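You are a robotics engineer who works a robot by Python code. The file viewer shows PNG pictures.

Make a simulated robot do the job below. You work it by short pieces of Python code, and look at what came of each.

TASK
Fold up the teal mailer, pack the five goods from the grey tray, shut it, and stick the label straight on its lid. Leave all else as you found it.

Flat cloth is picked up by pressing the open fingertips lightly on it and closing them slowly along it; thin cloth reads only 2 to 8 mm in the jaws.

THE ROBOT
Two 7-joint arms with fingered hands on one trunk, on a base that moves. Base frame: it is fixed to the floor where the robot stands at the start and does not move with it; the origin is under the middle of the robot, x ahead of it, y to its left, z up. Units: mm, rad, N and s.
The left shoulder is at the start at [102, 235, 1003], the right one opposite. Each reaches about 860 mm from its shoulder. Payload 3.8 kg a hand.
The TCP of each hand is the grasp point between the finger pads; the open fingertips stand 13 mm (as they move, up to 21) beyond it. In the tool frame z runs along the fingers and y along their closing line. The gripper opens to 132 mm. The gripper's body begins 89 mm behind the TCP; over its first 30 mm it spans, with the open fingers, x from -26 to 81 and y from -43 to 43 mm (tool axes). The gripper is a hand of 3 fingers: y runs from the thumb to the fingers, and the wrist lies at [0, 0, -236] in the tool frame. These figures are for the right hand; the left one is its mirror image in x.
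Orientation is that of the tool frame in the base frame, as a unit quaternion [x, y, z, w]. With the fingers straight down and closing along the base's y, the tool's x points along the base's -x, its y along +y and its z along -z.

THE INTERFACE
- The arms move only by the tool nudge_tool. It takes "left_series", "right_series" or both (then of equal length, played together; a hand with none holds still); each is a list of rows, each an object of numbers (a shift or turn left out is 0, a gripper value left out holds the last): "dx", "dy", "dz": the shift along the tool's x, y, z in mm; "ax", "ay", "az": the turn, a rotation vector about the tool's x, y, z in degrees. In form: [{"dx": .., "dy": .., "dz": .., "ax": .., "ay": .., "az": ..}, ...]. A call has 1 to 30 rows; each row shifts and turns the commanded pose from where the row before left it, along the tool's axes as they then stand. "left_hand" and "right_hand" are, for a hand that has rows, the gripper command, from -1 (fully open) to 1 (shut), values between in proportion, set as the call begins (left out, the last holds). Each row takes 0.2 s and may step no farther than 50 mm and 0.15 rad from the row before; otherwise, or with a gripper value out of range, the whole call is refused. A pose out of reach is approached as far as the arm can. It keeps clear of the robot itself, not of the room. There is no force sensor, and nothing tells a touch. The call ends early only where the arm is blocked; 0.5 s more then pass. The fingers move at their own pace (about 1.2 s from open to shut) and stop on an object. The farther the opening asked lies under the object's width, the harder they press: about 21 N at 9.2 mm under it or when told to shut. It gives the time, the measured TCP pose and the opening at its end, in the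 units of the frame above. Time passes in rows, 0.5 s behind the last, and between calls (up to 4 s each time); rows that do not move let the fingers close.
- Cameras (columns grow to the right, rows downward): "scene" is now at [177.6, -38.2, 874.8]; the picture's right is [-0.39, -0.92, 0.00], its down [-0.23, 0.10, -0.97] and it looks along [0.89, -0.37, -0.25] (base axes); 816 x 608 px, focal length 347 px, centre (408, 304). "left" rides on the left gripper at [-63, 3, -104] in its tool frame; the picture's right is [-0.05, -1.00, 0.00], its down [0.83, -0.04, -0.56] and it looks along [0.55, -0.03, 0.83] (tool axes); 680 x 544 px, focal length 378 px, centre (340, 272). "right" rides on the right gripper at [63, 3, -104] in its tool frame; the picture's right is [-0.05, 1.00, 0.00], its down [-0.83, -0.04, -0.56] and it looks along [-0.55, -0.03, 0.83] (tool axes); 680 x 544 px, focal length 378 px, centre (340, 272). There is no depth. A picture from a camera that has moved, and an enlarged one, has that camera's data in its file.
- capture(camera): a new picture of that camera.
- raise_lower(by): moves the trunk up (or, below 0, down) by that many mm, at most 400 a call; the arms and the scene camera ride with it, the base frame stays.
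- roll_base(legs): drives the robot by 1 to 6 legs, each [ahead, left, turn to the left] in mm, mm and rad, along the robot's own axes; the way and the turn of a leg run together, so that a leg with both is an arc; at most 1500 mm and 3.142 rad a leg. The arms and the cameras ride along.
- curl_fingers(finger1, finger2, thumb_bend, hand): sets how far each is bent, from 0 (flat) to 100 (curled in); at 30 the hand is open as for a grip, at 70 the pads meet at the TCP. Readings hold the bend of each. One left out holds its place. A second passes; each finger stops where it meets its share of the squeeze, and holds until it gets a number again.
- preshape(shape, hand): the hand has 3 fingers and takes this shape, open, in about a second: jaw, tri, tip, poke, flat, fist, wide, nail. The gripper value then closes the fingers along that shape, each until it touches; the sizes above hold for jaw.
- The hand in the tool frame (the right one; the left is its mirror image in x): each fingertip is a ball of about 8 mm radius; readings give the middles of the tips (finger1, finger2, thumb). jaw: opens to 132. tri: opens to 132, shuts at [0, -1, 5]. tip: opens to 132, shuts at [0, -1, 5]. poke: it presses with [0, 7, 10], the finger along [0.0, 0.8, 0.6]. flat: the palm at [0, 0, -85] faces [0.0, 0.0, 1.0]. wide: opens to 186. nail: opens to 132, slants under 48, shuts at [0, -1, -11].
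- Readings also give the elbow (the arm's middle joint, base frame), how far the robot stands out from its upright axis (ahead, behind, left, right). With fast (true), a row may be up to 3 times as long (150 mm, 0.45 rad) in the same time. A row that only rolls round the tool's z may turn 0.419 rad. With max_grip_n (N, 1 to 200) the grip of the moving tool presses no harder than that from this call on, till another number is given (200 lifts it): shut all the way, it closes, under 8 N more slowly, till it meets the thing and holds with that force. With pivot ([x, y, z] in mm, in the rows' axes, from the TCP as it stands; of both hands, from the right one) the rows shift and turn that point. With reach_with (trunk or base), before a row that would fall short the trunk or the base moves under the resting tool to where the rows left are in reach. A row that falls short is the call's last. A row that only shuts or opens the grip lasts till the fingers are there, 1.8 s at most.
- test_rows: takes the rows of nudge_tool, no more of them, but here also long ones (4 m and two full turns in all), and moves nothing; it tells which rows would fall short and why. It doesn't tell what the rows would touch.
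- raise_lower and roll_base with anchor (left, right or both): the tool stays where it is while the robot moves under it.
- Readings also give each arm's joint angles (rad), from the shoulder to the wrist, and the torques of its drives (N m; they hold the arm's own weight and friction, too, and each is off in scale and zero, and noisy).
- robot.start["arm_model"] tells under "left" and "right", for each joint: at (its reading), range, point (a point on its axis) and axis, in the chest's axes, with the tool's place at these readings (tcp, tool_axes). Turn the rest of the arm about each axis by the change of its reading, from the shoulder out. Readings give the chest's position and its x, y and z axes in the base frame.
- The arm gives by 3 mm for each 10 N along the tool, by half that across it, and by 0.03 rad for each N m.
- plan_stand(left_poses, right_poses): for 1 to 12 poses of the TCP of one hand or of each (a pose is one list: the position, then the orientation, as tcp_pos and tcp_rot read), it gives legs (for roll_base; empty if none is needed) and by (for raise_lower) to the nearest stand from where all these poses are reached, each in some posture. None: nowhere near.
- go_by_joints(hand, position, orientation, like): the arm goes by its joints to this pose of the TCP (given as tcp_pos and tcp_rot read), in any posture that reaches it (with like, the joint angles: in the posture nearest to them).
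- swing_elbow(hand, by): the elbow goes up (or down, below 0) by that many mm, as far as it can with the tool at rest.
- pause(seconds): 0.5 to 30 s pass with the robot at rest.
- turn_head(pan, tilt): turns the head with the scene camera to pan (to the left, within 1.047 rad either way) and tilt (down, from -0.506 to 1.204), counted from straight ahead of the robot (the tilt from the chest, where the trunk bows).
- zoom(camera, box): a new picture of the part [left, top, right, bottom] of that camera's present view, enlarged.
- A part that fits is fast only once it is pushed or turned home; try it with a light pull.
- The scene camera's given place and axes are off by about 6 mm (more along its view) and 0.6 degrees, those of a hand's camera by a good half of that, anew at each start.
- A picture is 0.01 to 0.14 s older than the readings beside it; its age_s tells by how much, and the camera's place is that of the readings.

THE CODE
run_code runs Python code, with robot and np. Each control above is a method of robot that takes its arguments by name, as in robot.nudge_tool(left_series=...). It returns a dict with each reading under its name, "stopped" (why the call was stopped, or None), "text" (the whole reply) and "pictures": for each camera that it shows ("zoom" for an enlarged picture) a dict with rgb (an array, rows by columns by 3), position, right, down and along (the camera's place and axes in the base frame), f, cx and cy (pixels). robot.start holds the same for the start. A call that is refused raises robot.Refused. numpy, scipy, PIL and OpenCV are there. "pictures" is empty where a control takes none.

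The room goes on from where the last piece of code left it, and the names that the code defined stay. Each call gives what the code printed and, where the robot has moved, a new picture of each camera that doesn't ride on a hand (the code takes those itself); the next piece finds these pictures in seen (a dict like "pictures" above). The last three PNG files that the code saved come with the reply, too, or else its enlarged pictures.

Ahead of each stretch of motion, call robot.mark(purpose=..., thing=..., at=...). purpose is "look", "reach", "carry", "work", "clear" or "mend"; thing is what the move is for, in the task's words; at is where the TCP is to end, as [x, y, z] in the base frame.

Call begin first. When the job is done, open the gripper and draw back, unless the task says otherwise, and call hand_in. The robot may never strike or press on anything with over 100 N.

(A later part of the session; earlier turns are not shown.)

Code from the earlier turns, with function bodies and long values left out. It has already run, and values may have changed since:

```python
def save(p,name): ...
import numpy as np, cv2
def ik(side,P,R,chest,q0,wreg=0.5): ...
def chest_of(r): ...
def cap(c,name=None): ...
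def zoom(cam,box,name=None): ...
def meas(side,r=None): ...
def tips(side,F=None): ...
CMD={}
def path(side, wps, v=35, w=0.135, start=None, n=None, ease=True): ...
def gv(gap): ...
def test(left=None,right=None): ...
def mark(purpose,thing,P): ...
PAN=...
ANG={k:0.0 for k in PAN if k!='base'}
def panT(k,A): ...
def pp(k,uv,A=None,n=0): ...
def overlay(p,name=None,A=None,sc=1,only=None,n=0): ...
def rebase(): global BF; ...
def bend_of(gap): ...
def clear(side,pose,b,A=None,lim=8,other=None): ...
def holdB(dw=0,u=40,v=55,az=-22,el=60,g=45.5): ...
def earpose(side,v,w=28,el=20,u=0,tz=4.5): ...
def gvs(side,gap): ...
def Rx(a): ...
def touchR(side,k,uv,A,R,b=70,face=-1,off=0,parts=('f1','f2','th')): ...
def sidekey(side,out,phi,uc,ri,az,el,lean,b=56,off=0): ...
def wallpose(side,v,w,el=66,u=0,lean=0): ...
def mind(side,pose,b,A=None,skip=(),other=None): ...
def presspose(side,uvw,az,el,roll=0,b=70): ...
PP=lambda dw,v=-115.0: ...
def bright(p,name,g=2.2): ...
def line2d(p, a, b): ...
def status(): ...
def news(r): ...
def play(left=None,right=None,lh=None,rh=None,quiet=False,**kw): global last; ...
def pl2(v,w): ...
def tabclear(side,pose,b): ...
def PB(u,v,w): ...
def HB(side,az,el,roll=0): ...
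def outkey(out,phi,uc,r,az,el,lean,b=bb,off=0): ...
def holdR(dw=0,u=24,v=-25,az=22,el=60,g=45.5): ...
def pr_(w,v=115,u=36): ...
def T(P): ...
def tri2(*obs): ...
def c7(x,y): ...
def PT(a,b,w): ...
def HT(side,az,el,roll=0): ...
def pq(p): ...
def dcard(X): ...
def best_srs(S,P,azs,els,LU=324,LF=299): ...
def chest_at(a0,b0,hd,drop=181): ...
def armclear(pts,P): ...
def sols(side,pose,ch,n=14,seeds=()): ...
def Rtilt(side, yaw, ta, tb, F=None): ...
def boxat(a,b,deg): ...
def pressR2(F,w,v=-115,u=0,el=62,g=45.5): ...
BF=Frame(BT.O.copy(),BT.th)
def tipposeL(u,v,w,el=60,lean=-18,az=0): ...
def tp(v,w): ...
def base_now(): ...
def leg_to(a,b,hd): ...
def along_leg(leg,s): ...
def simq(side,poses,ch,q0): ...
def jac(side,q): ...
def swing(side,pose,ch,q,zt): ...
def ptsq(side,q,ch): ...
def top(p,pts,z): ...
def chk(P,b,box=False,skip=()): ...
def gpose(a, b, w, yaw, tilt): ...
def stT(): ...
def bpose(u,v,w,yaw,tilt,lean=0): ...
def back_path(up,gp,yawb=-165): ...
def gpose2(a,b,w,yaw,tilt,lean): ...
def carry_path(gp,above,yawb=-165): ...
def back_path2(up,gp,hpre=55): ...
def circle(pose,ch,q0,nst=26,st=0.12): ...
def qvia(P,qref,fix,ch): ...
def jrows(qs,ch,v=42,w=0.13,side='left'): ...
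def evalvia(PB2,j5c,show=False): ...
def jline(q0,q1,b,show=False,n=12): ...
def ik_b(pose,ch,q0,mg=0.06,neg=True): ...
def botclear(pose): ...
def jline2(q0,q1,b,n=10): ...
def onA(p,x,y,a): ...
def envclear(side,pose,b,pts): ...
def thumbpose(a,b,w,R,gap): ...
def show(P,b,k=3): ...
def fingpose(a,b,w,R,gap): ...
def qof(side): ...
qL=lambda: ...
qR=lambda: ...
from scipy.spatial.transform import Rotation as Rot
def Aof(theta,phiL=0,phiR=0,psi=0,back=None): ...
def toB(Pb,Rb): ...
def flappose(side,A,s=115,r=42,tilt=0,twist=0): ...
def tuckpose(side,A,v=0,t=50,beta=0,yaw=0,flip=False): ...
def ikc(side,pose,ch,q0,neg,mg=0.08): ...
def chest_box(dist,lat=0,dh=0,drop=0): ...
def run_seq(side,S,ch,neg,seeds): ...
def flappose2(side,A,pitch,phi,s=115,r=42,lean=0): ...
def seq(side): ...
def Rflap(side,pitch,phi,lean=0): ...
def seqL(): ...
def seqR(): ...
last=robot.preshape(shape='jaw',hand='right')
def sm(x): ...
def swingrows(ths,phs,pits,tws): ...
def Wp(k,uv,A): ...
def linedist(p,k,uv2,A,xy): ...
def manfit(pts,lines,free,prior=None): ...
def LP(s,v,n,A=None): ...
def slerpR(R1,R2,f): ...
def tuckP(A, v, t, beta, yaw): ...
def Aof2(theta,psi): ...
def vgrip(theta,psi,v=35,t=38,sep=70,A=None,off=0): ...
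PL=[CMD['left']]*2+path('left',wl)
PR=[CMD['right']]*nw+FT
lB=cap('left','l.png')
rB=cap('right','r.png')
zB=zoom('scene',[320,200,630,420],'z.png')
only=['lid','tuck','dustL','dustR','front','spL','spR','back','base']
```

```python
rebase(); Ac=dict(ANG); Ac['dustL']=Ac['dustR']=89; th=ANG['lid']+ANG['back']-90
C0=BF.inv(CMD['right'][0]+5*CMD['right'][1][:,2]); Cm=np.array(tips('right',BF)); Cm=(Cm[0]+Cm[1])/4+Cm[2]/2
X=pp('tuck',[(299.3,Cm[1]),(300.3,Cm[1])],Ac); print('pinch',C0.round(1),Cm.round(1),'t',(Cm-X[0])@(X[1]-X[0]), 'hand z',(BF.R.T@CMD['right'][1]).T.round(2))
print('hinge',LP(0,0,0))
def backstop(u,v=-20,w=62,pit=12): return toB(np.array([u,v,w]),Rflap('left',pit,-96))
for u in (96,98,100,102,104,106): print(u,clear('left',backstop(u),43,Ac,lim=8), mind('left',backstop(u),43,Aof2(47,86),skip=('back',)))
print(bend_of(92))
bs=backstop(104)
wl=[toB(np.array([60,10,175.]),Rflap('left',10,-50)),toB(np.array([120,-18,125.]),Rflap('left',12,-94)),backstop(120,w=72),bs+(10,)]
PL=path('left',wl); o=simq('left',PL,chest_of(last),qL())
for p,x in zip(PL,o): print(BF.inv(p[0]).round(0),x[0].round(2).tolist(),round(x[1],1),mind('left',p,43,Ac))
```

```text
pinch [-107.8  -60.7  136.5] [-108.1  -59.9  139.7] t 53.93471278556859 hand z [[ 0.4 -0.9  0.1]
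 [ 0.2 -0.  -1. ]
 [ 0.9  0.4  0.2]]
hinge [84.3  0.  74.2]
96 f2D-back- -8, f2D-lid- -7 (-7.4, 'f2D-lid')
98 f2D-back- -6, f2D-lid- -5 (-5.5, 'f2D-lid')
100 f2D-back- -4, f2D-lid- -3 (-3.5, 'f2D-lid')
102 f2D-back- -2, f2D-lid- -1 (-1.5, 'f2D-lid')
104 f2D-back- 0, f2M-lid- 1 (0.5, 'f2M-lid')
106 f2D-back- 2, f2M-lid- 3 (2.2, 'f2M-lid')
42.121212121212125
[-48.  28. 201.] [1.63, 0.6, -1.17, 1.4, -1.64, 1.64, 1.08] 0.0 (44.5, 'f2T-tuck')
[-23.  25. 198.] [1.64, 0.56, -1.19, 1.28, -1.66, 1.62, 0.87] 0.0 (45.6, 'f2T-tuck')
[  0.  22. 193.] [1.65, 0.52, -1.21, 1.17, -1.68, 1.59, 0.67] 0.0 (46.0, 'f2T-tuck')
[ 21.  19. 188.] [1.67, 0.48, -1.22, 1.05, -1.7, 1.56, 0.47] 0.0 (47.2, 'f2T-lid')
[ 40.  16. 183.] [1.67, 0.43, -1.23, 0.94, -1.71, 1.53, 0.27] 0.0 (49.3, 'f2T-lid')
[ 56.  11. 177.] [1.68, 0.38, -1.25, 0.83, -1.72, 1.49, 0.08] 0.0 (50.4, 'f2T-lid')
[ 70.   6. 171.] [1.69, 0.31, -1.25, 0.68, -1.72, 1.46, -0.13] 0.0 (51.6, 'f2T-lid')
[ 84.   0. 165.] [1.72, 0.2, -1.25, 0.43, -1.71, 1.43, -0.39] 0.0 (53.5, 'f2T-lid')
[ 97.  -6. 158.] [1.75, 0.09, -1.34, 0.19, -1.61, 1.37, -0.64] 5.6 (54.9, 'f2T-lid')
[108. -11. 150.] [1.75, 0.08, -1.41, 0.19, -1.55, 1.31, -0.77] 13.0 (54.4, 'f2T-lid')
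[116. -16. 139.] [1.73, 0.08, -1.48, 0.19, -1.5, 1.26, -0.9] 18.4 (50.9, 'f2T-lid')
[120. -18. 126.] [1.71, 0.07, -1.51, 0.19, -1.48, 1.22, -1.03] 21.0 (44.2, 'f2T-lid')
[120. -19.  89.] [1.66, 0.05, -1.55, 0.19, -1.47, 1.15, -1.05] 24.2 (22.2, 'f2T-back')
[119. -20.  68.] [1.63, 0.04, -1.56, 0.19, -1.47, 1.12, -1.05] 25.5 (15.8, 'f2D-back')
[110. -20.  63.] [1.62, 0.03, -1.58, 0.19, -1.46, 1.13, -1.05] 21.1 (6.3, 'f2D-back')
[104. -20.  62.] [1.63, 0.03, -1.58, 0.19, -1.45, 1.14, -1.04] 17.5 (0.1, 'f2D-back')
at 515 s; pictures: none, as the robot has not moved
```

```python
def backstop(u,v=0,w=60,pit=25,tw=-94.6): return toB(np.array([u,v,w]),Rflap('left',pit,tw))
ch=chest_of(last)
for pit in (18,22,26,30):
    for u in (118,104,72):
        q,e,pts=ik('left',*backstop(u,8,60,pit),ch,np.array([1.6,0.4,-1.2,0.8,-1.7,1.3,-0.6])); print(pit,u,q.round(2).tolist(),round(e,1))
    for u in (104,107,110,113): print('    ',u,mind('left',backstop(u,8,62,pit),32,Ac),mind('left',backstop(u,8,62,pit),32,Aof2(47,86),skip=('back',)),clear('left',backstop(u,8,62,pit),32,Aof2(47,86),lim=14))
```

```text
18 118 [1.59, 0.05, -1.39, 0.19, -1.71, 1.11, -1.02] 4.1
18 104 [1.55, 0.18, -1.34, 0.48, -1.83, 1.16, -0.86] 0.0
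18 72 [1.52, 0.33, -1.37, 0.86, -1.89, 1.21, -0.62] 0.0
     104 (-2.0, 'f2M-back') (-2.2, 'f2M-lid') f2M-back- -2, f2M-lid- -2
     107 (0.6, 'f2M-back') (0.6, 'f2M-lid') f2M-back- 1, f2M-lid- 1
     110 (3.4, 'f2M-back') (3.5, 'f2M-lid') f2M-back- 3, f2M-lid- 3
     113 (6.3, 'f2M-back') (6.4, 'f2M-lid') f2M-back- 6, f2M-lid- 6
22 118 [1.55, 0.18, -1.36, 0.48, -1.87, 1.1, -0.82] 0.0
22 104 [1.53, 0.26, -1.38, 0.68, -1.91, 1.13, -0.7] 0.0
22 72 [1.51, 0.37, -1.4, 0.97, -1.98, 1.18, -0.52] 0.0
     104 (-3.4, 'f2M-back') (-3.6, 'f2M-lid') f2M-back- -3, f2M-lid- -4
     107 (-0.7, 'f2M-back') (-0.7, 'f2M-lid') f2M-back- -1, f2M-lid- -1
     110 (2.1, 'f2M-back') (2.2, 'f2M-lid') f2M-back- 2, f2M-lid- 2
     113 (4.9, 'f2M-lid') (4.8, 'f2M-lid') f2M-back- 5, f2M-lid- 5
26 118 [1.53, 0.26, -1.41, 0.68, -1.96, 1.08, -0.66] 0.0
26 104 [1.52, 0.31, -1.41, 0.82, -2.0, 1.1, -0.57] 0.0
26 72 [1.5, 0.4, -1.42, 1.06, -2.07, 1.17, -0.42] 0.0
     104 (-4.8, 'f2M-back') (-4.9, 'f2M-lid') f2M-back- -5, f2M-lid- -5
     107 (-2.1, 'f2M-back') (-1.9, 'f2M-lid') f2M-back- -2, f2M-lid- -2
     110 (0.8, 'f2M-back') (0.6, 'f2M-lid') f2M-back- 1, f2M-lid- 1
     113 (3.0, 'f2M-lid') (2.8, 'f2M-lid') f2M-back- 3, f2M-lid- 3
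30 118 [1.52, 0.3, -1.43, 0.81, -2.06, 1.05, -0.54] 0.0
30 104 [1.51, 0.35, -1.43, 0.92, -2.1, 1.09, -0.46] 0.0
30 72 [1.49, 0.42, -1.43, 1.13, -2.17, 1.16, -0.33] 0.0
     104 (-6.1, 'f2M-back') (-7.8, 'block-lid') f2M-back- -6, block-lid- -8
     107 (-3.3, 'f2M-back') (-5.8, 'block-lid') f2M-back- -3, block-lid- -6
     110 (-1.2, 'f2M-lid') (-3.7, 'block-lid') f2M-back- -1, block-lid- -4
     113 (1.1, 'f2M-lid') (-1.7, 'block-lid') f2M-back- 1, block-lid- -2
at 515 s; pictures: none, as the robot has not moved
```

```python
bs=backstop(108,6,62,22,-94.8)
wl=[toB(np.array([50,15,180.]),Rflap('left',17,-52)),toB(np.array([108,6,130.]),Rflap('left',22,-92)),backstop(119,6,78,22,-94.8),bs+(9,)]
PL=path('left',wl); o=simq('left',PL,chest_of(last),qL())
print(min(mind('left',p,32,Ac)[0] for p in PL[:-3]),[mind('left',p,32,Ac) for p in PL[-4:]],max(x[1] for x in o),min(x[0][3] for x in o))
test(PL,None)
mark('mend','mailer back wall',bs[0])
r=play(left=PL,lh=gv(125))
sB=cap('scene'); lB=cap('left','l.png')
```

```text
18.2 [(18.2, 'f2D-back'), (12.7, 'f2M-back'), (5.3, 'f2M-back'), (0.4, 'f2M-back')] 0.0018510128800107533 0.49941640696105943
left_series every row is in reach
left fingertips at the last pose, as now bent (base frame): [[659.0, -273.0, 863.0], [644.0, -257.0, 854.0], [600.0, -314.0, 857.0]]
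left tcp [105.8   7.3  61. ] meas-cmd [-2.2  1.3 -1. ] [ 0.1 -0.1  0.4] gap 125.8 q [1.55, 0.25, -1.41, 0.66, -1.88, 1.12, -0.7] tq [17.0, 4.1, 3.3, -0.2, 0.0, -0.0, 0.0]
   tips [[123.5, 77.2, 63.3], [101.3, 79.8, 54.5], [102.5, -63.8, 55.1]]
right tcp [-110.7  -61.9  136.7] meas-cmd [1.7 0.6 1. ] [0.2 0.1 0.1] gap 0.9 q [0.61, 0.83, -1.24, 2.02, -1.25, -0.87, -1.24] tq [8.4, 4.0, 4.6, 4.0, -0.6, -0.2, -0.1]
   tips [[-100.3, -71.8, 129.1], [-111.3, -49.5, 130.8], [-107.5, -59.6, 147.2]]
at 519 s; pictures: scene, l.png
```

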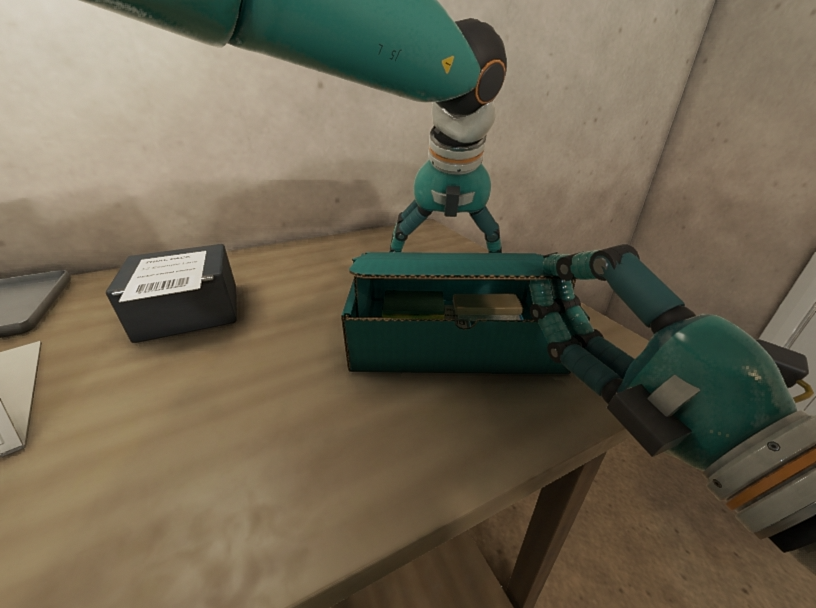

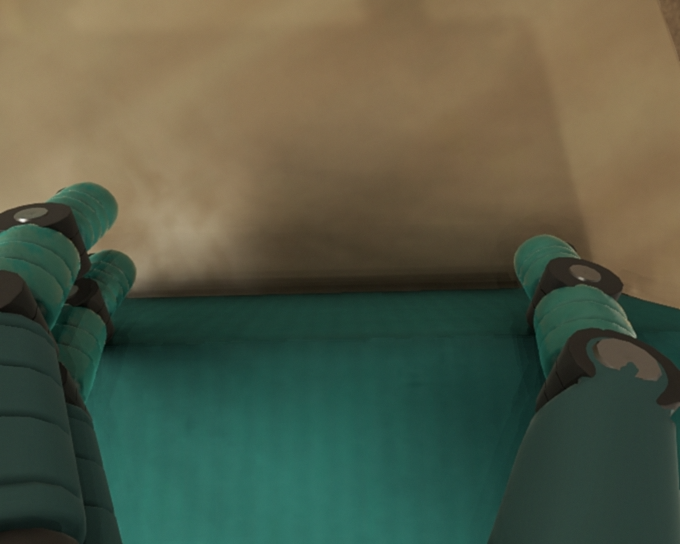

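```python
Rr=CMD['right'][1]; offR=BF.inv(CMD['right'][0])-pp('tuck',[(299.3+54,-60)],Aof2(th,Ac['tuck']))[0]
def tk(theta,psi): return (PB(*(pp('tuck',[(299.3+54,-60)],Aof2(theta,psi))[0]+offR)),Rr)
seq_=[(69,18),(68,28),(66,38),(63,47),(60,55)]
PR=[tk(*a) for a in seq_]
for a,p in zip(seq_,PR): print(a,BF.inv(p[0]).round(0),mind('right',p,69,Aof2(*a),skip=('tuck',)),tabclear('right',p,69))
mark('work','mailer tuck flap',tk(48,86)[0])
r=play(right=PR)
sB=cap('scene'); lB=cap('left','l.png'); rB=cap('right','r.png')
```

```text
(69, 18) [-113.  -63.  127.] (36.5, 'f1M-front') (72.1, 'f2P')
(68, 28) [-112.  -63.  121.] (31.7, 'f1D-front') (66.0, 'f2P')
(66, 38) [-109.  -63.  119.] (27.4, 'f1D-front') (63.4, 'f2P')
(63, 47) [-104.  -63.  120.] (24.7, 'f1M-front') (63.4, 'palm')
(60, 55) [-98. -63. 123.] (22.9, 'f1M-front') (64.1, 'palm')
left tcp [109.2   9.   63.2] meas-cmd [1.2 3.  1.2] [ 0.  -0.2  1. ] gap 125.8 q [1.55, 0.25, -1.41, 0.65, -1.88, 1.12, -0.7] tq [16.4, 1.9, 3.4, 2.2, 1.0, 0.6, -0.4]
   tips [[126.1, 79.1, 65.4], [103.9, 81.4, 56.6], [107.1, -61.6, 56.0]]
right tcp [-100.6  -61.9  123.3] meas-cmd [-2.4  0.6  0.4] [0.3 0.  0.2] gap 1.6 q [0.61, 0.81, -1.24, 1.95, -1.29, -0.85, -1.18] tq [10.1, 4.3, 6.1, 1.7, 0.3, -0.3, -0.1]
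   tips [[-90.2, -71.4, 116.9], [-101.2, -49.4, 117.5], [-98.8, -60.7, 134.2]]
at 521 s; pictures: scene, l.png, r.png
```

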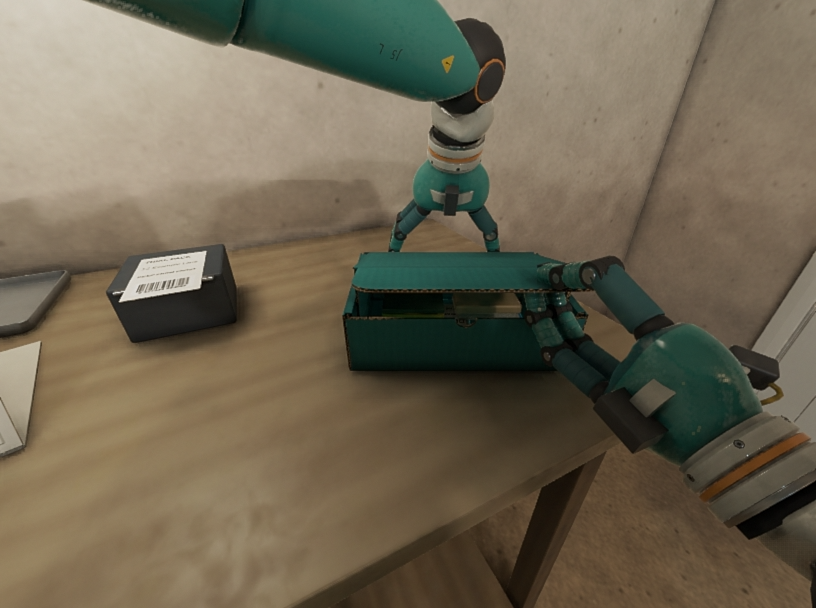

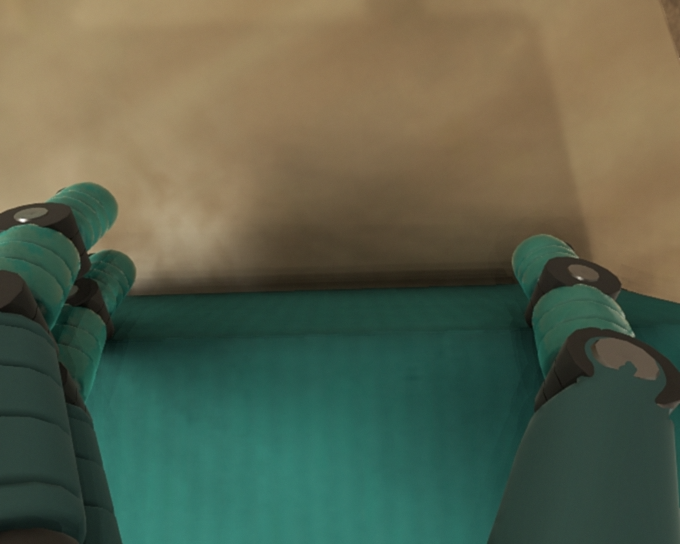

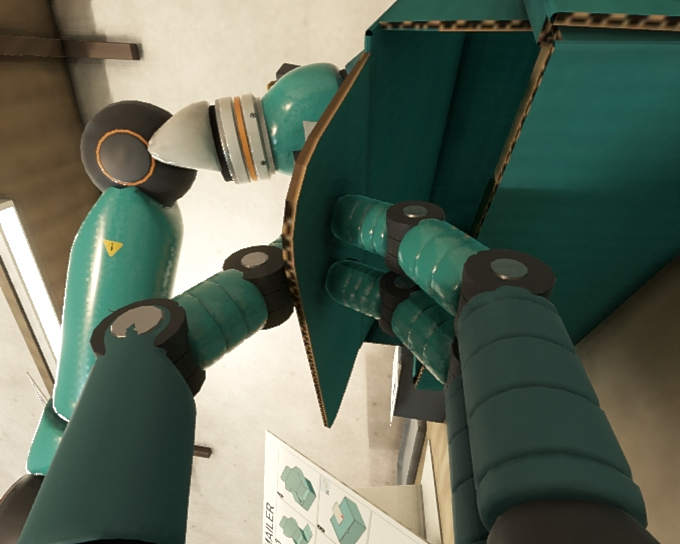

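```python
zB=zoom('scene',[320,200,630,420],'z.png')
ANG.update(Aof2(68,22))
manfit([(rB,'lid',(299.3,-110),(368,31)),(rB,'front',(-149.5,-117.3),(549,40))],
       [(sB,'tuck',[(366.5,80),(366.5,-80)],(380,290)),(sB,'tuck',[(366.5,80),(366.5,-80)],(500,290.5)),(sB,'lid',[(299.3,80),(299.3,-80)],(420,253.5)),
        (rB,'tuck',[(366.5,80),(366.5,-80)],(326,420)),(rB,'tuck',[(366.5,80),(366.5,-80)],(297,300)),(rB,'front',[(-149.5,100),(-149.5,-100)],(480,232)),
        (sB,'front',[(-76.5,100),(-76.5,-100)],(360,370)),(sB,'front',[(-76.5,100),(-76.5,-100)],(540,370.5)),(lB,'lid',[(149.7,100),(149.7,-100)],(150,340)),(lB,'lid',[(149.7,100),(149.7,-100)],(500,329))],
       ['du','dv','dth','back','lid','tuck'])
overlay(zB,'o1.png',only=only); overlay(rB,'o3.png',sc=1.5,only=only)
Cm=np.array(tips('right',BF)); X=pp('tuck',[(299.3,-60),(300.3,-60)],ANG); e=X[1]-X[0]; print([( round((c-X[0])@e,1),round((c-X[0])@np.array([e[2],0,-e[0]]),1)) for c in Cm])
```

```text
{'du': 6.6, 'dv': 3.9, 'dth': 1.4, 'back': 86.9, 'lid': 75.0, 'tuck': 9.6} theta 71.8 [-4.3, 0.0, 3.6, 1.3, 1.3, 2.2, -12.3, 0.9, -2.0, 3.1, 1.0, 2.6, 0.0, 0.9, 0.3, 0.2, 0.1, 0.1, 0.0, -0.6]
[(np.float64(35.9), np.float64(-9.6)), (np.float64(46.4), np.float64(-10.7)), (np.float64(46.7), np.float64(6.2))]
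at 521 s; pictures: z.png, o1.png, o3.png
```

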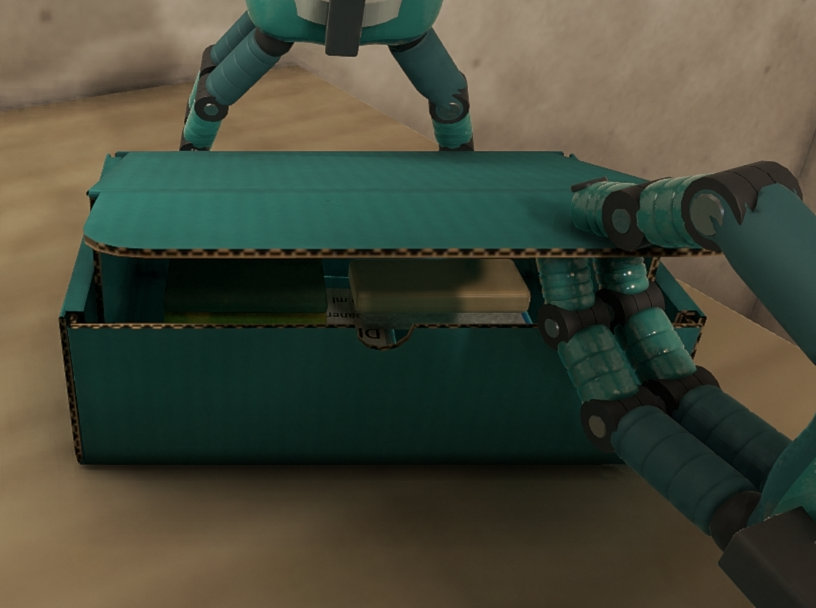

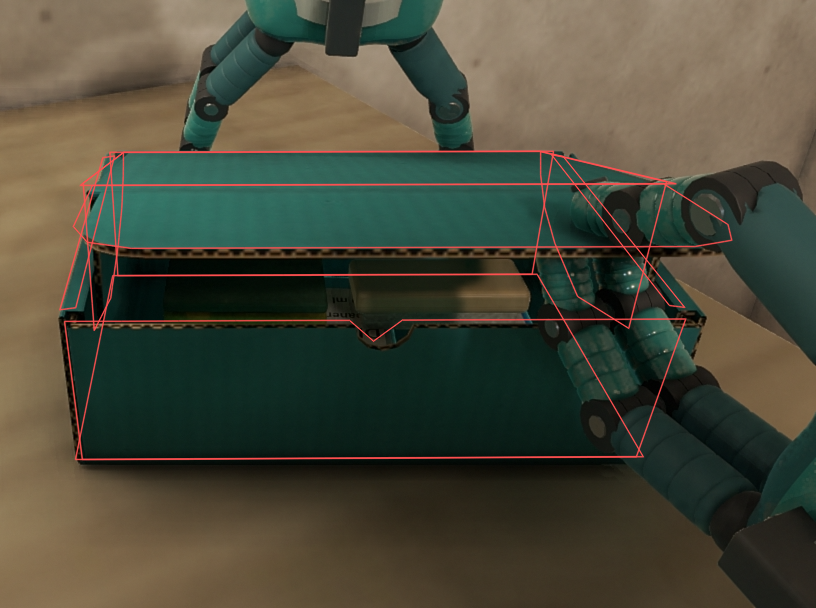

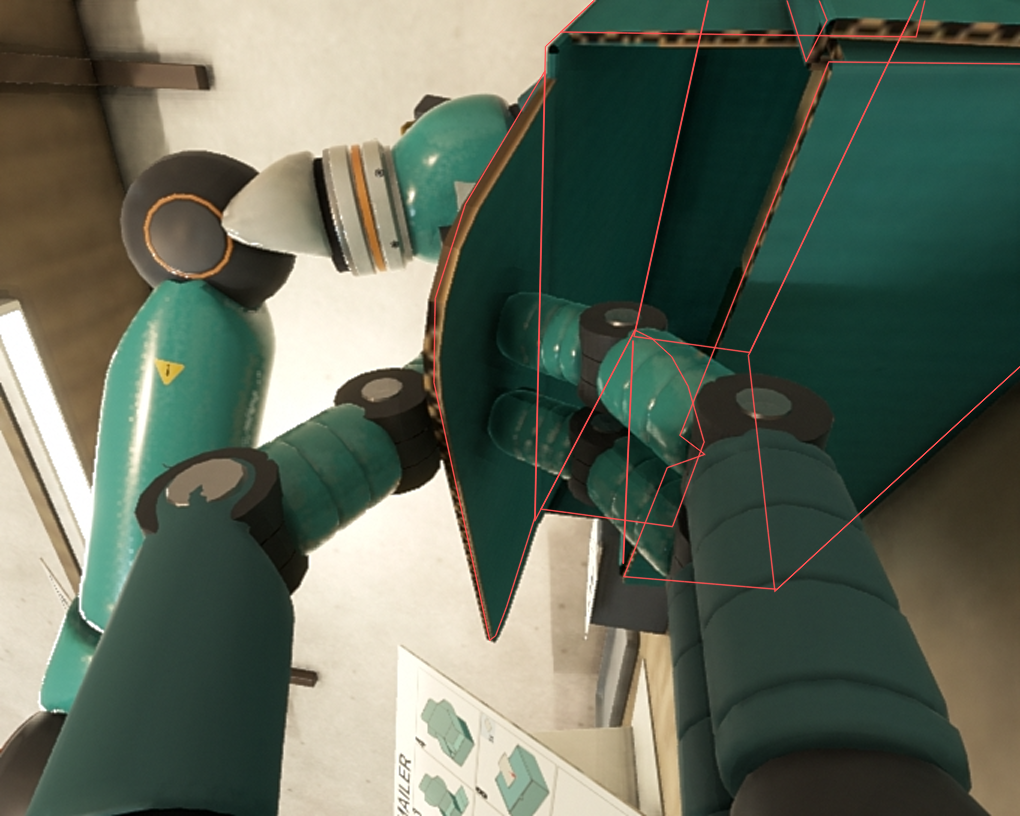

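```python
ANG.update(du=2,dv=0,dth=0); ANG.update(Aof2(73,10)); ANG.update(du=2)
manfit([(rB,'lid',(299.3,-110),(368,31)),(rB,'front',(-149.5,-117.3),(549,40)),(zB,'lid',(299.3,110),(88,192)),(zB,'front',(-149.5,0),(384,326)),(zB,'front',(-76.5,117.3),(84,463))],
       [(zB,'tuck',[(366.5,80),(366.5,-80)],(150,252)),(zB,'tuck',[(366.5,80),(366.5,-80)],(500,252)),(zB,'lid',[(299.3,80),(299.3,-80)],(420,190)),
        (rB,'tuck',[(366.5,80),(366.5,-80)],(326,420)),(rB,'tuck',[(366.5,80),(366.5,-80)],(297,300)),(rB,'front',[(-149.5,100),(-149.5,-100)],(480,232)),
        (zB,'front',[(-76.5,100),(-76.5,-100)],(600,464)),(lB,'lid',[(149.7,100),(149.7,-100)],(150,340)),(lB,'lid',[(149.7,100),(149.7,-100)],(500,329))],
       ['du','dv','dth','back','lid','tuck','front'])
overlay(zB,'o1.png',only=only)
Cm=np.array(tips('right',BF)); X=pp('tuck',[(299.3,-60),(300.3,-60)],ANG); e=X[1]-X[0]; print([( round((c-X[0])@e,1),round((c-X[0])@np.array([e[2],0,-e[0]]),1)) for c in Cm])
print(clear('right',meas('right'),69,ANG,lim=12)); print(last['right_bend'])
```

```text
{'du': 3.2, 'dv': 3.1, 'dth': 1.2, 'back': 84.4, 'lid': 77.9, 'tuck': 7.9, 'front': 88.6} theta 72.4 [0.6, -0.1, 4.4, 0.5, -2.5, -0.9, -2.7, -2.2, -0.6, 0.7, 1.0, 1.3, 0.3, 0.9, -1.5, 3.0, 0.4, -0.5, -0.5, 0.1, 0.2, 0.1, 0.0, -0.1, -0.1, 0.1]
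[(np.float64(35.0), np.float64(-8.7)), (np.float64(45.5), np.float64(-9.9)), (np.float64(46.1), np.float64(6.9))]
thT-tuck- -3
[70.0, 72.0, 70.0]
at 521 s; pictures: o1.png
```

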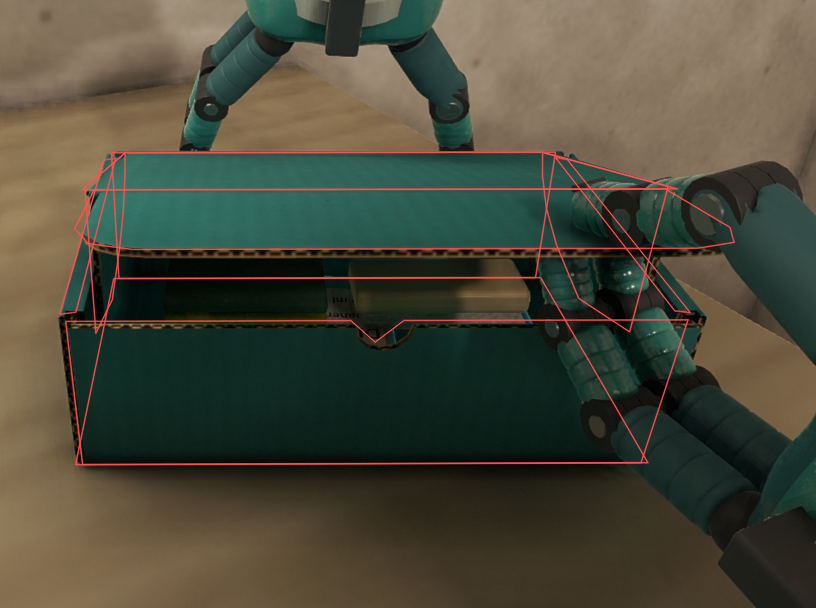

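```python
rebase(); Ac=dict(ANG); Ac['dustL']=Ac['dustR']=89
Cc=CMD['right'][0]+5*CMD['right'][1][:,2]; Rr=CMD['right'][1]
def pitchR(R,d): return Rot.from_rotvec(-np.radians(d)*BF.R[:,1]).as_matrix()@R
PR=[CMD['right']]*2
for d,du,dw in ((5,0.5,1),(11,1.5,2),(17,3,4)):
    R=pitchR(Rr,d); PR.append((Cc+BF.R@np.array([du,0,dw])-5*R[:,2],R))
o=simq('right',PR,chest_of(last),qR())
print(o[-1][0].round(2),o[-1][1],T(o[-1][2][5]),mind('right',PR[-1],69,Ac,skip=('tuck',)),tabclear('right',PR[-1],69),(BF.R.T@PR[-1][1]).T.round(2))
test(None,PR)
r=play(right=PR,rh=1.0,max_grip_n=200)
sB=cap('scene'); lB=cap('left'); rB=cap('right','r.png'); zB=zoom('scene',[320,200,630,420],'z.png')
```

```text
[ 0.7  0.7 -1.3  1.7 -1.7 -1.1 -0.9] 0.0006631693743842114 [-132.  207.   26.] (19.2, 'f1T-lid') (34.3, 'palm') [[ 0.3 -0.9  0.2]
 [ 0.5 -0.  -0.9]
 [ 0.8  0.3  0.4]]
right_series every row is in reach
right fingertips at the last pose, as now bent (base frame): [[431.0, -220.0, 924.0], [438.0, -197.0, 921.0], [429.0, -203.0, 937.0]]
left tcp [106.    3.4  63. ] meas-cmd [1.2 2.8 1. ] [ 0.  -0.1  1. ] gap 125.4 q [1.55, 0.25, -1.41, 0.65, -1.88, 1.12, -0.7] tq [16.3, 2.2, 3.3, 2.0, 0.7, 0.1, -0.2]
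   tips [[124.5, 73.1, 65.2], [102.3, 75.9, 56.4], [101.9, -67.3, 57.4]]
right tcp [-101.5  -62.5  125.5] meas-cmd [-2.1  0.9 -0.1] [ 0.   0.5 -0. ] gap 2.0 q [0.62, 0.7, -1.28, 1.68, -1.73, -1.01, -0.91] tq [10.5, 3.6, 5.8, 3.6, -0.2, -0.5, -0.2]
   tips [[-89.9, -72.3, 122.3], [-100.9, -49.7, 121.7], [-101.5, -61.5, 135.1]]
at 522 s; pictures: scene, r.png, z.png
```

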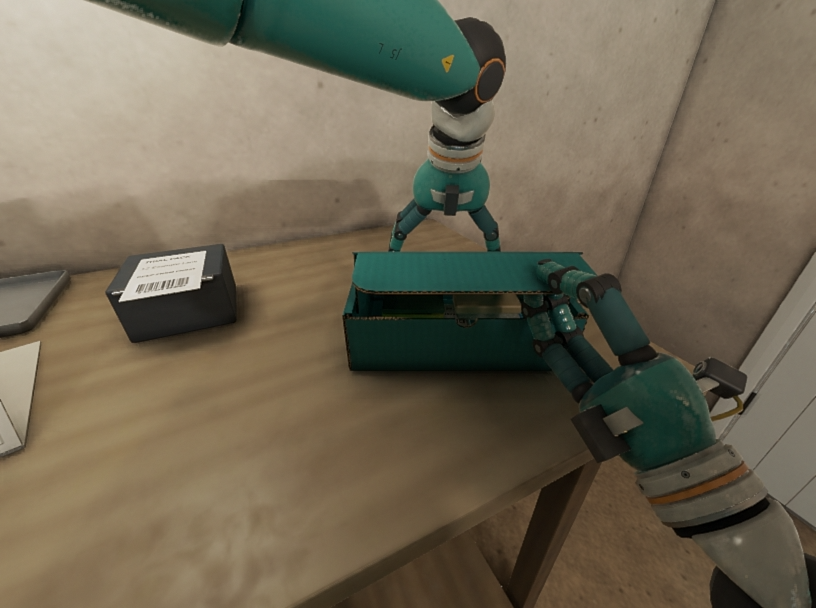

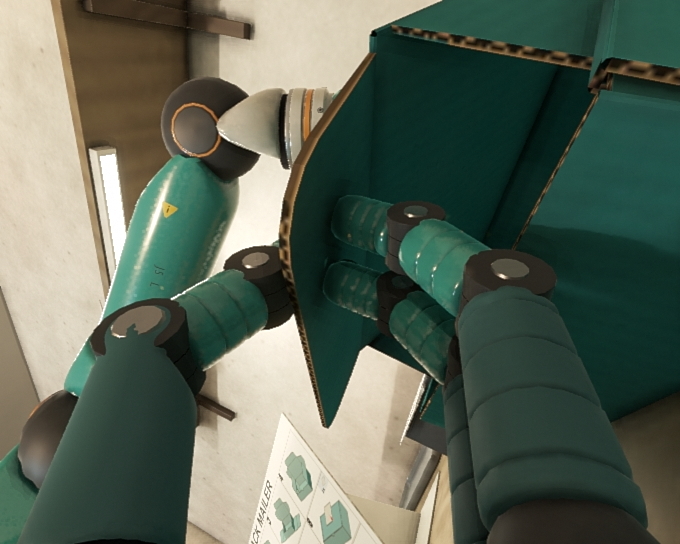

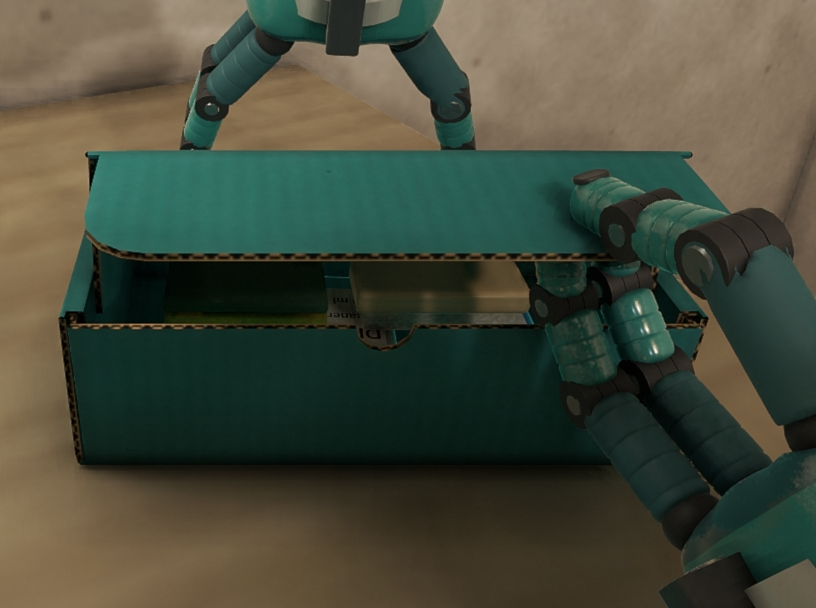

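```python
ANG.update(Aof2(67,30))
manfit([(rB,'lid',(299.3,-110),(373,36)),(zB,'lid',(299.3,110),(89,155)),(zB,'lid',(299.3,-110),(690,156)),(zB,'front',(-149.5,0),(384,326)),(zB,'front',(-76.5,117.3),(84,463))],
       [(zB,'tuck',[(366.5,80),(366.5,-80)],(150,256)),(zB,'tuck',[(366.5,80),(366.5,-80)],(500,256)),
        (rB,'tuck',[(366.5,80),(366.5,-80)],(326,420)),(rB,'tuck',[(366.5,80),(366.5,-80)],(295,300)),(rB,'front',[(-149.5,100),(-149.5,-100)],(520,240)),(rB,'front',[(-149.5,100),(-149.5,-100)],(593,97)),
        (zB,'front',[(-76.5,100),(-76.5,-100)],(600,464))],
       ['du','dv','dth','back','lid','tuck','front'],prior={'back':(84,0.5)})
rebase(); Ac=dict(ANG); Ac['dustL']=Ac['dustR']=89; th=ANG['lid']+ANG['back']-90
Cm=np.array(tips('right',BF)); X=pp('tuck',[(299.3,-60),(300.3,-60)],ANG); e=X[1]-X[0]; print([( round((c-X[0])@e,1),round((c-X[0])@np.array([e[2],0,-e[0]]),1)) for c in Cm])
Cc=BF.inv(CMD['right'][0]+5*CMD['right'][1][:,2]); Rr=CMD['right'][1]
tt=44; offR=Cc-pp('tuck',[(299.3+tt,-60)],Aof2(th,Ac['tuck']))[0]; print(offR)
def tk(theta,psi,dp): 
    R=pitchR(Rr,dp); return (PB(*(pp('tuck',[(299.3+tt,-60)],Aof2(theta,psi))[0]+offR))-5*R[:,2],R)
seq_=[(64,40,0),(60,52,-1),(56,64,-3),(52,75,-5),(49,84,-7),(47,90,-9)]
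for a in seq_: p=tk(*a); print(a,BF.inv(p[0]).round(0),mind('right',p,69,Aof2(*a[:2]),skip=('tuck',)),tabclear('right',p,69), mind('left',meas('left'),32,Aof2(*a[:2]),skip=('back',)))
```

```text
{'du': -0.4, 'dv': -2.0, 'dth': -0.9, 'back': 85.4, 'lid': 71.9, 'tuck': 27.7, 'front': 89.7} theta 67.3 [0.6, -1.2, -2.1, -1.0, -0.5, -0.2, -1.8, -2.9, 0.4, -0.3, -0.4, -1.2, 1.2, 0.0, 1.7, -3.5, -0.8, -0.0, -0.1, -0.0, 0.0, -0.0, -0.1, 0.1, 0.7]
[(np.float64(33.5), np.float64(-6.9)), (np.float64(44.9), np.float64(-6.5)), (np.float64(44.2), np.float64(6.8))]
[ 5.6 -1.2 -0.6]
(64, 40, 0) [-93. -63. 127.] (16.4, 'f1M-front') (33.0, 'palm') (0.5, 'f2M-lid')
(60, 52, -1) [-87. -63. 130.] (13.1, 'f1M-front') (35.7, 'palm') (0.4, 'f2M-lid')
(56, 64, -3) [-78. -63. 134.] (9.3, 'f1P-front') (40.9, 'palm') (0.3, 'f2M-lid')
(52, 75, -5) [-69. -63. 138.] (7.6, 'f1P-front') (47.3, 'palm') (0.3, 'f2M-lid')
(49, 84, -7) [-61. -63. 140.] (8.6, 'f2P-front') (53.1, 'palm') (0.2, 'f2M-lid')
(47, 90, -9) [-56. -63. 142.] (9.3, 'f2P-front') (58.7, 'palm') (0.2, 'f2M-lid')
at 522 s; pictures: none, as the robot has not moved
```

```python
seq_=[(65,38,0),(62,47,-2),(59,56,-4),(56,65,-7),(53,74,-9),(50,82,-11),(48,88,-12),(47,91,-12)]
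PR=[tk(*a) for a in seq_]
print([mind('right',p,69,Aof2(*a[:2]),skip=('tuck',))[0] for a,p in zip(seq_,PR)])
mark('work','mailer tuck flap',PR[-1][0])
r=play(right=PR)
sB=cap('scene'); lB=cap('left','l.png'); rB=cap('right','r.png'); zB=zoom('scene',[320,180,630,410],'z.png')
```

```text
[16.5, 15.5, 13.7, 12.3, 10.3, 10.6, 11.3, 11.3]
left tcp [106.6   7.5  63.4] meas-cmd [1.4 3.2 1.4] [ 0.1 -0.1  1.3] gap 126.4 q [1.55, 0.25, -1.41, 0.65, -1.88, 1.12, -0.7] tq [15.4, 1.5, 3.0, 2.8, 1.2, 0.5, -0.3]
   tips [[123.6, 77.5, 65.7], [101.4, 79.9, 56.9], [103.6, -64.8, 57.4]]
right tcp [-57.9 -61.6 142.7] meas-cmd [-2.5  1.4  0.8] [-0.3 -0.7  0.1] gap 2.7 q [0.69, 0.74, -1.2, 1.79, -1.4, -0.82, -1.07] tq [9.9, 4.1, 4.7, 1.1, 0.7, -0.0, 0.2]
   tips [[-47.2, -71.4, 140.0], [-56.1, -49.4, 133.5], [-57.3, -60.7, 149.8]]
at 524 s; pictures: scene, l.png, r.png, z.png
```

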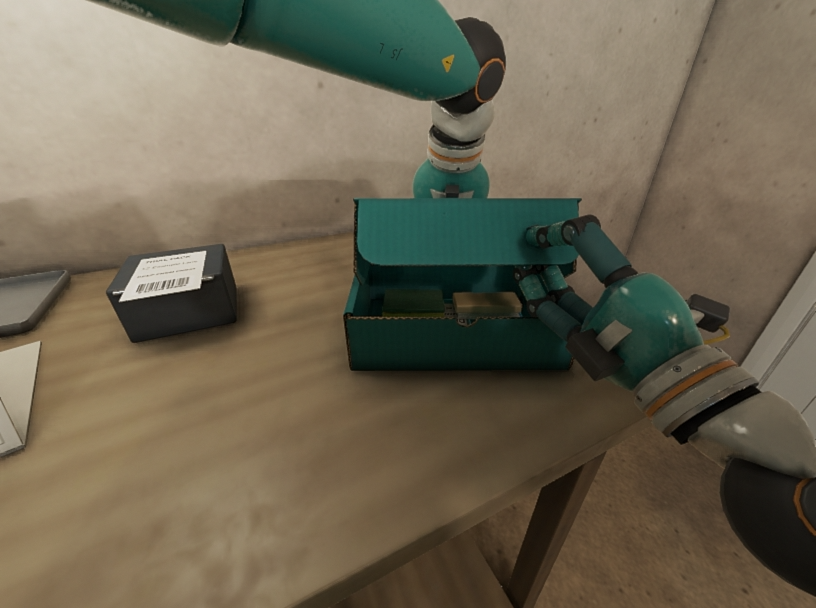

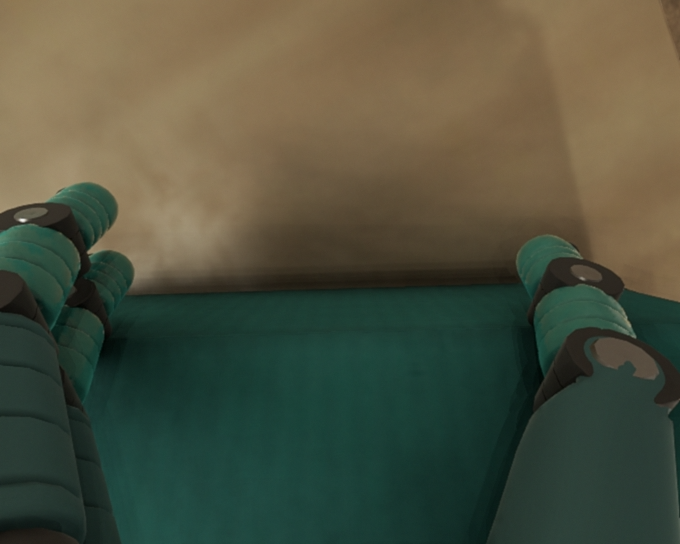

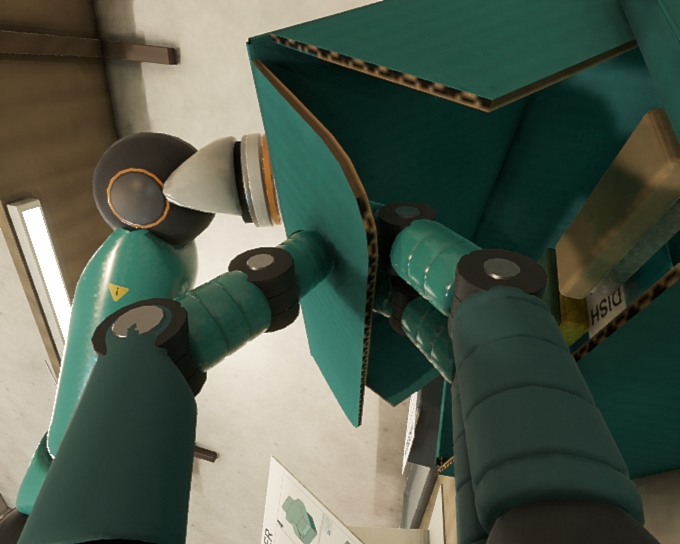

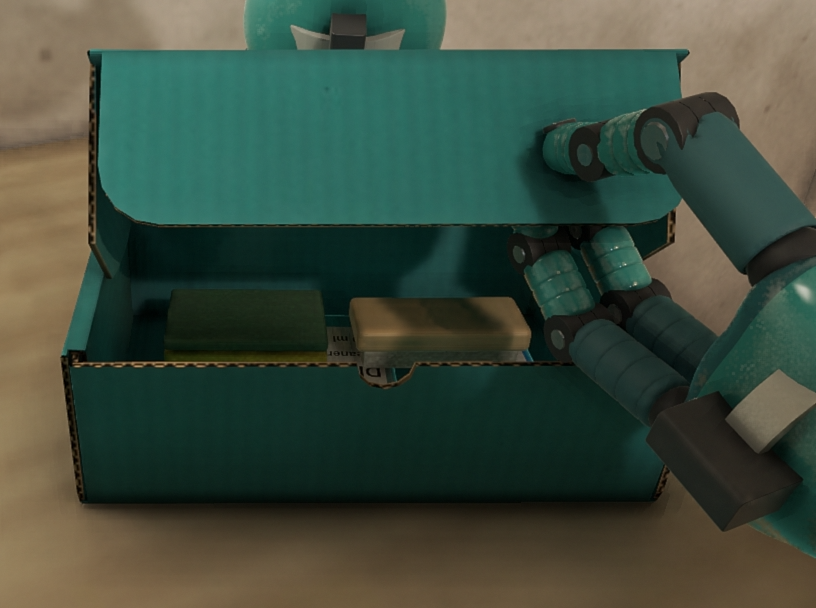

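```python
ANG.update(Aof2(47,88))
manfit([(rB,'lid',(299.3,-110),(250,41)),(zB,'lid',(299.3,110),(91,53)),(zB,'lid',(299.3,-110),(686,53)),(zB,'front',(-149.5,0),(387,365)),(zB,'front',(-76.5,117.3),(86,501)),(zB,'base',(-76.5,-120.2),(660,501)),(rB,'dustR',(270.5,-173.5),(492,104)),(zB,'dustL',(270.5,173.5),(93,243))],
       [(zB,'tuck',[(366.5,80),(366.5,-80)],(200,224)),(zB,'tuck',[(366.5,80),(366.5,-80)],(500,225)),
        (rB,'tuck',[(366.5,80),(366.5,-80)],(361,420)),(rB,'tuck',[(366.5,80),(366.5,-80)],(372,280)),(rB,'front',[(-149.5,100),(-149.5,-100)],(670,281)),(rB,'front',[(-149.5,100),(-149.5,-100)],(580,354))],
       ['du','dv','dth','back','lid','tuck','front'],prior={'back':(84,0.3)})
rebase(); Ac=dict(ANG); Ac['dustL']=Ac['dustR']=89; th=ANG['lid']+ANG['back']-90
Cm=np.array(tips('right',BF)); X=pp('tuck',[(299.3,-60),(300.3,-60)],ANG); e=X[1]-X[0]; print([( round((c-X[0])@e,1),round((c-X[0])@np.array([e[2],0,-e[0]]),1)) for c in Cm])
overlay(zB,'o1.png',only=only); overlay(rB,'o3.png',sc=1.5,only=only)
print((BF.R.T@CMD['right'][1]).T.round(2), BF.inv(CMD['right'][0]))
```

```text
{'du': 0.5, 'dv': -0.6, 'dth': 0.7, 'back': 84.2, 'lid': 53.5, 'tuck': 86.7, 'front': 86.7} theta 47.7 [0.2, -2.2, -1.0, 0.3, 0.2, 0.5, -0.8, -0.7, 1.1, 0.8, -2.4, 0.6, -0.0, 1.1, -0.4, -0.2, -0.8, -0.4, 0.5, -0.1, 0.2, -0.4, 0.0, -0.0, 0.0, -0.1, 0.1, -0.1, -0.2, 0.1]
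[(np.float64(39.9), np.float64(-9.7)), (np.float64(50.6), np.float64(-8.4)), (np.float64(40.2), np.float64(4.3))]
[[ 0.3 -0.9  0.1]
 [ 0.3 -0.  -1. ]
 [ 0.9  0.3  0.2]] [-56.6 -61.7 141.9]
at 524 s; pictures: o1.png, o3.png
```

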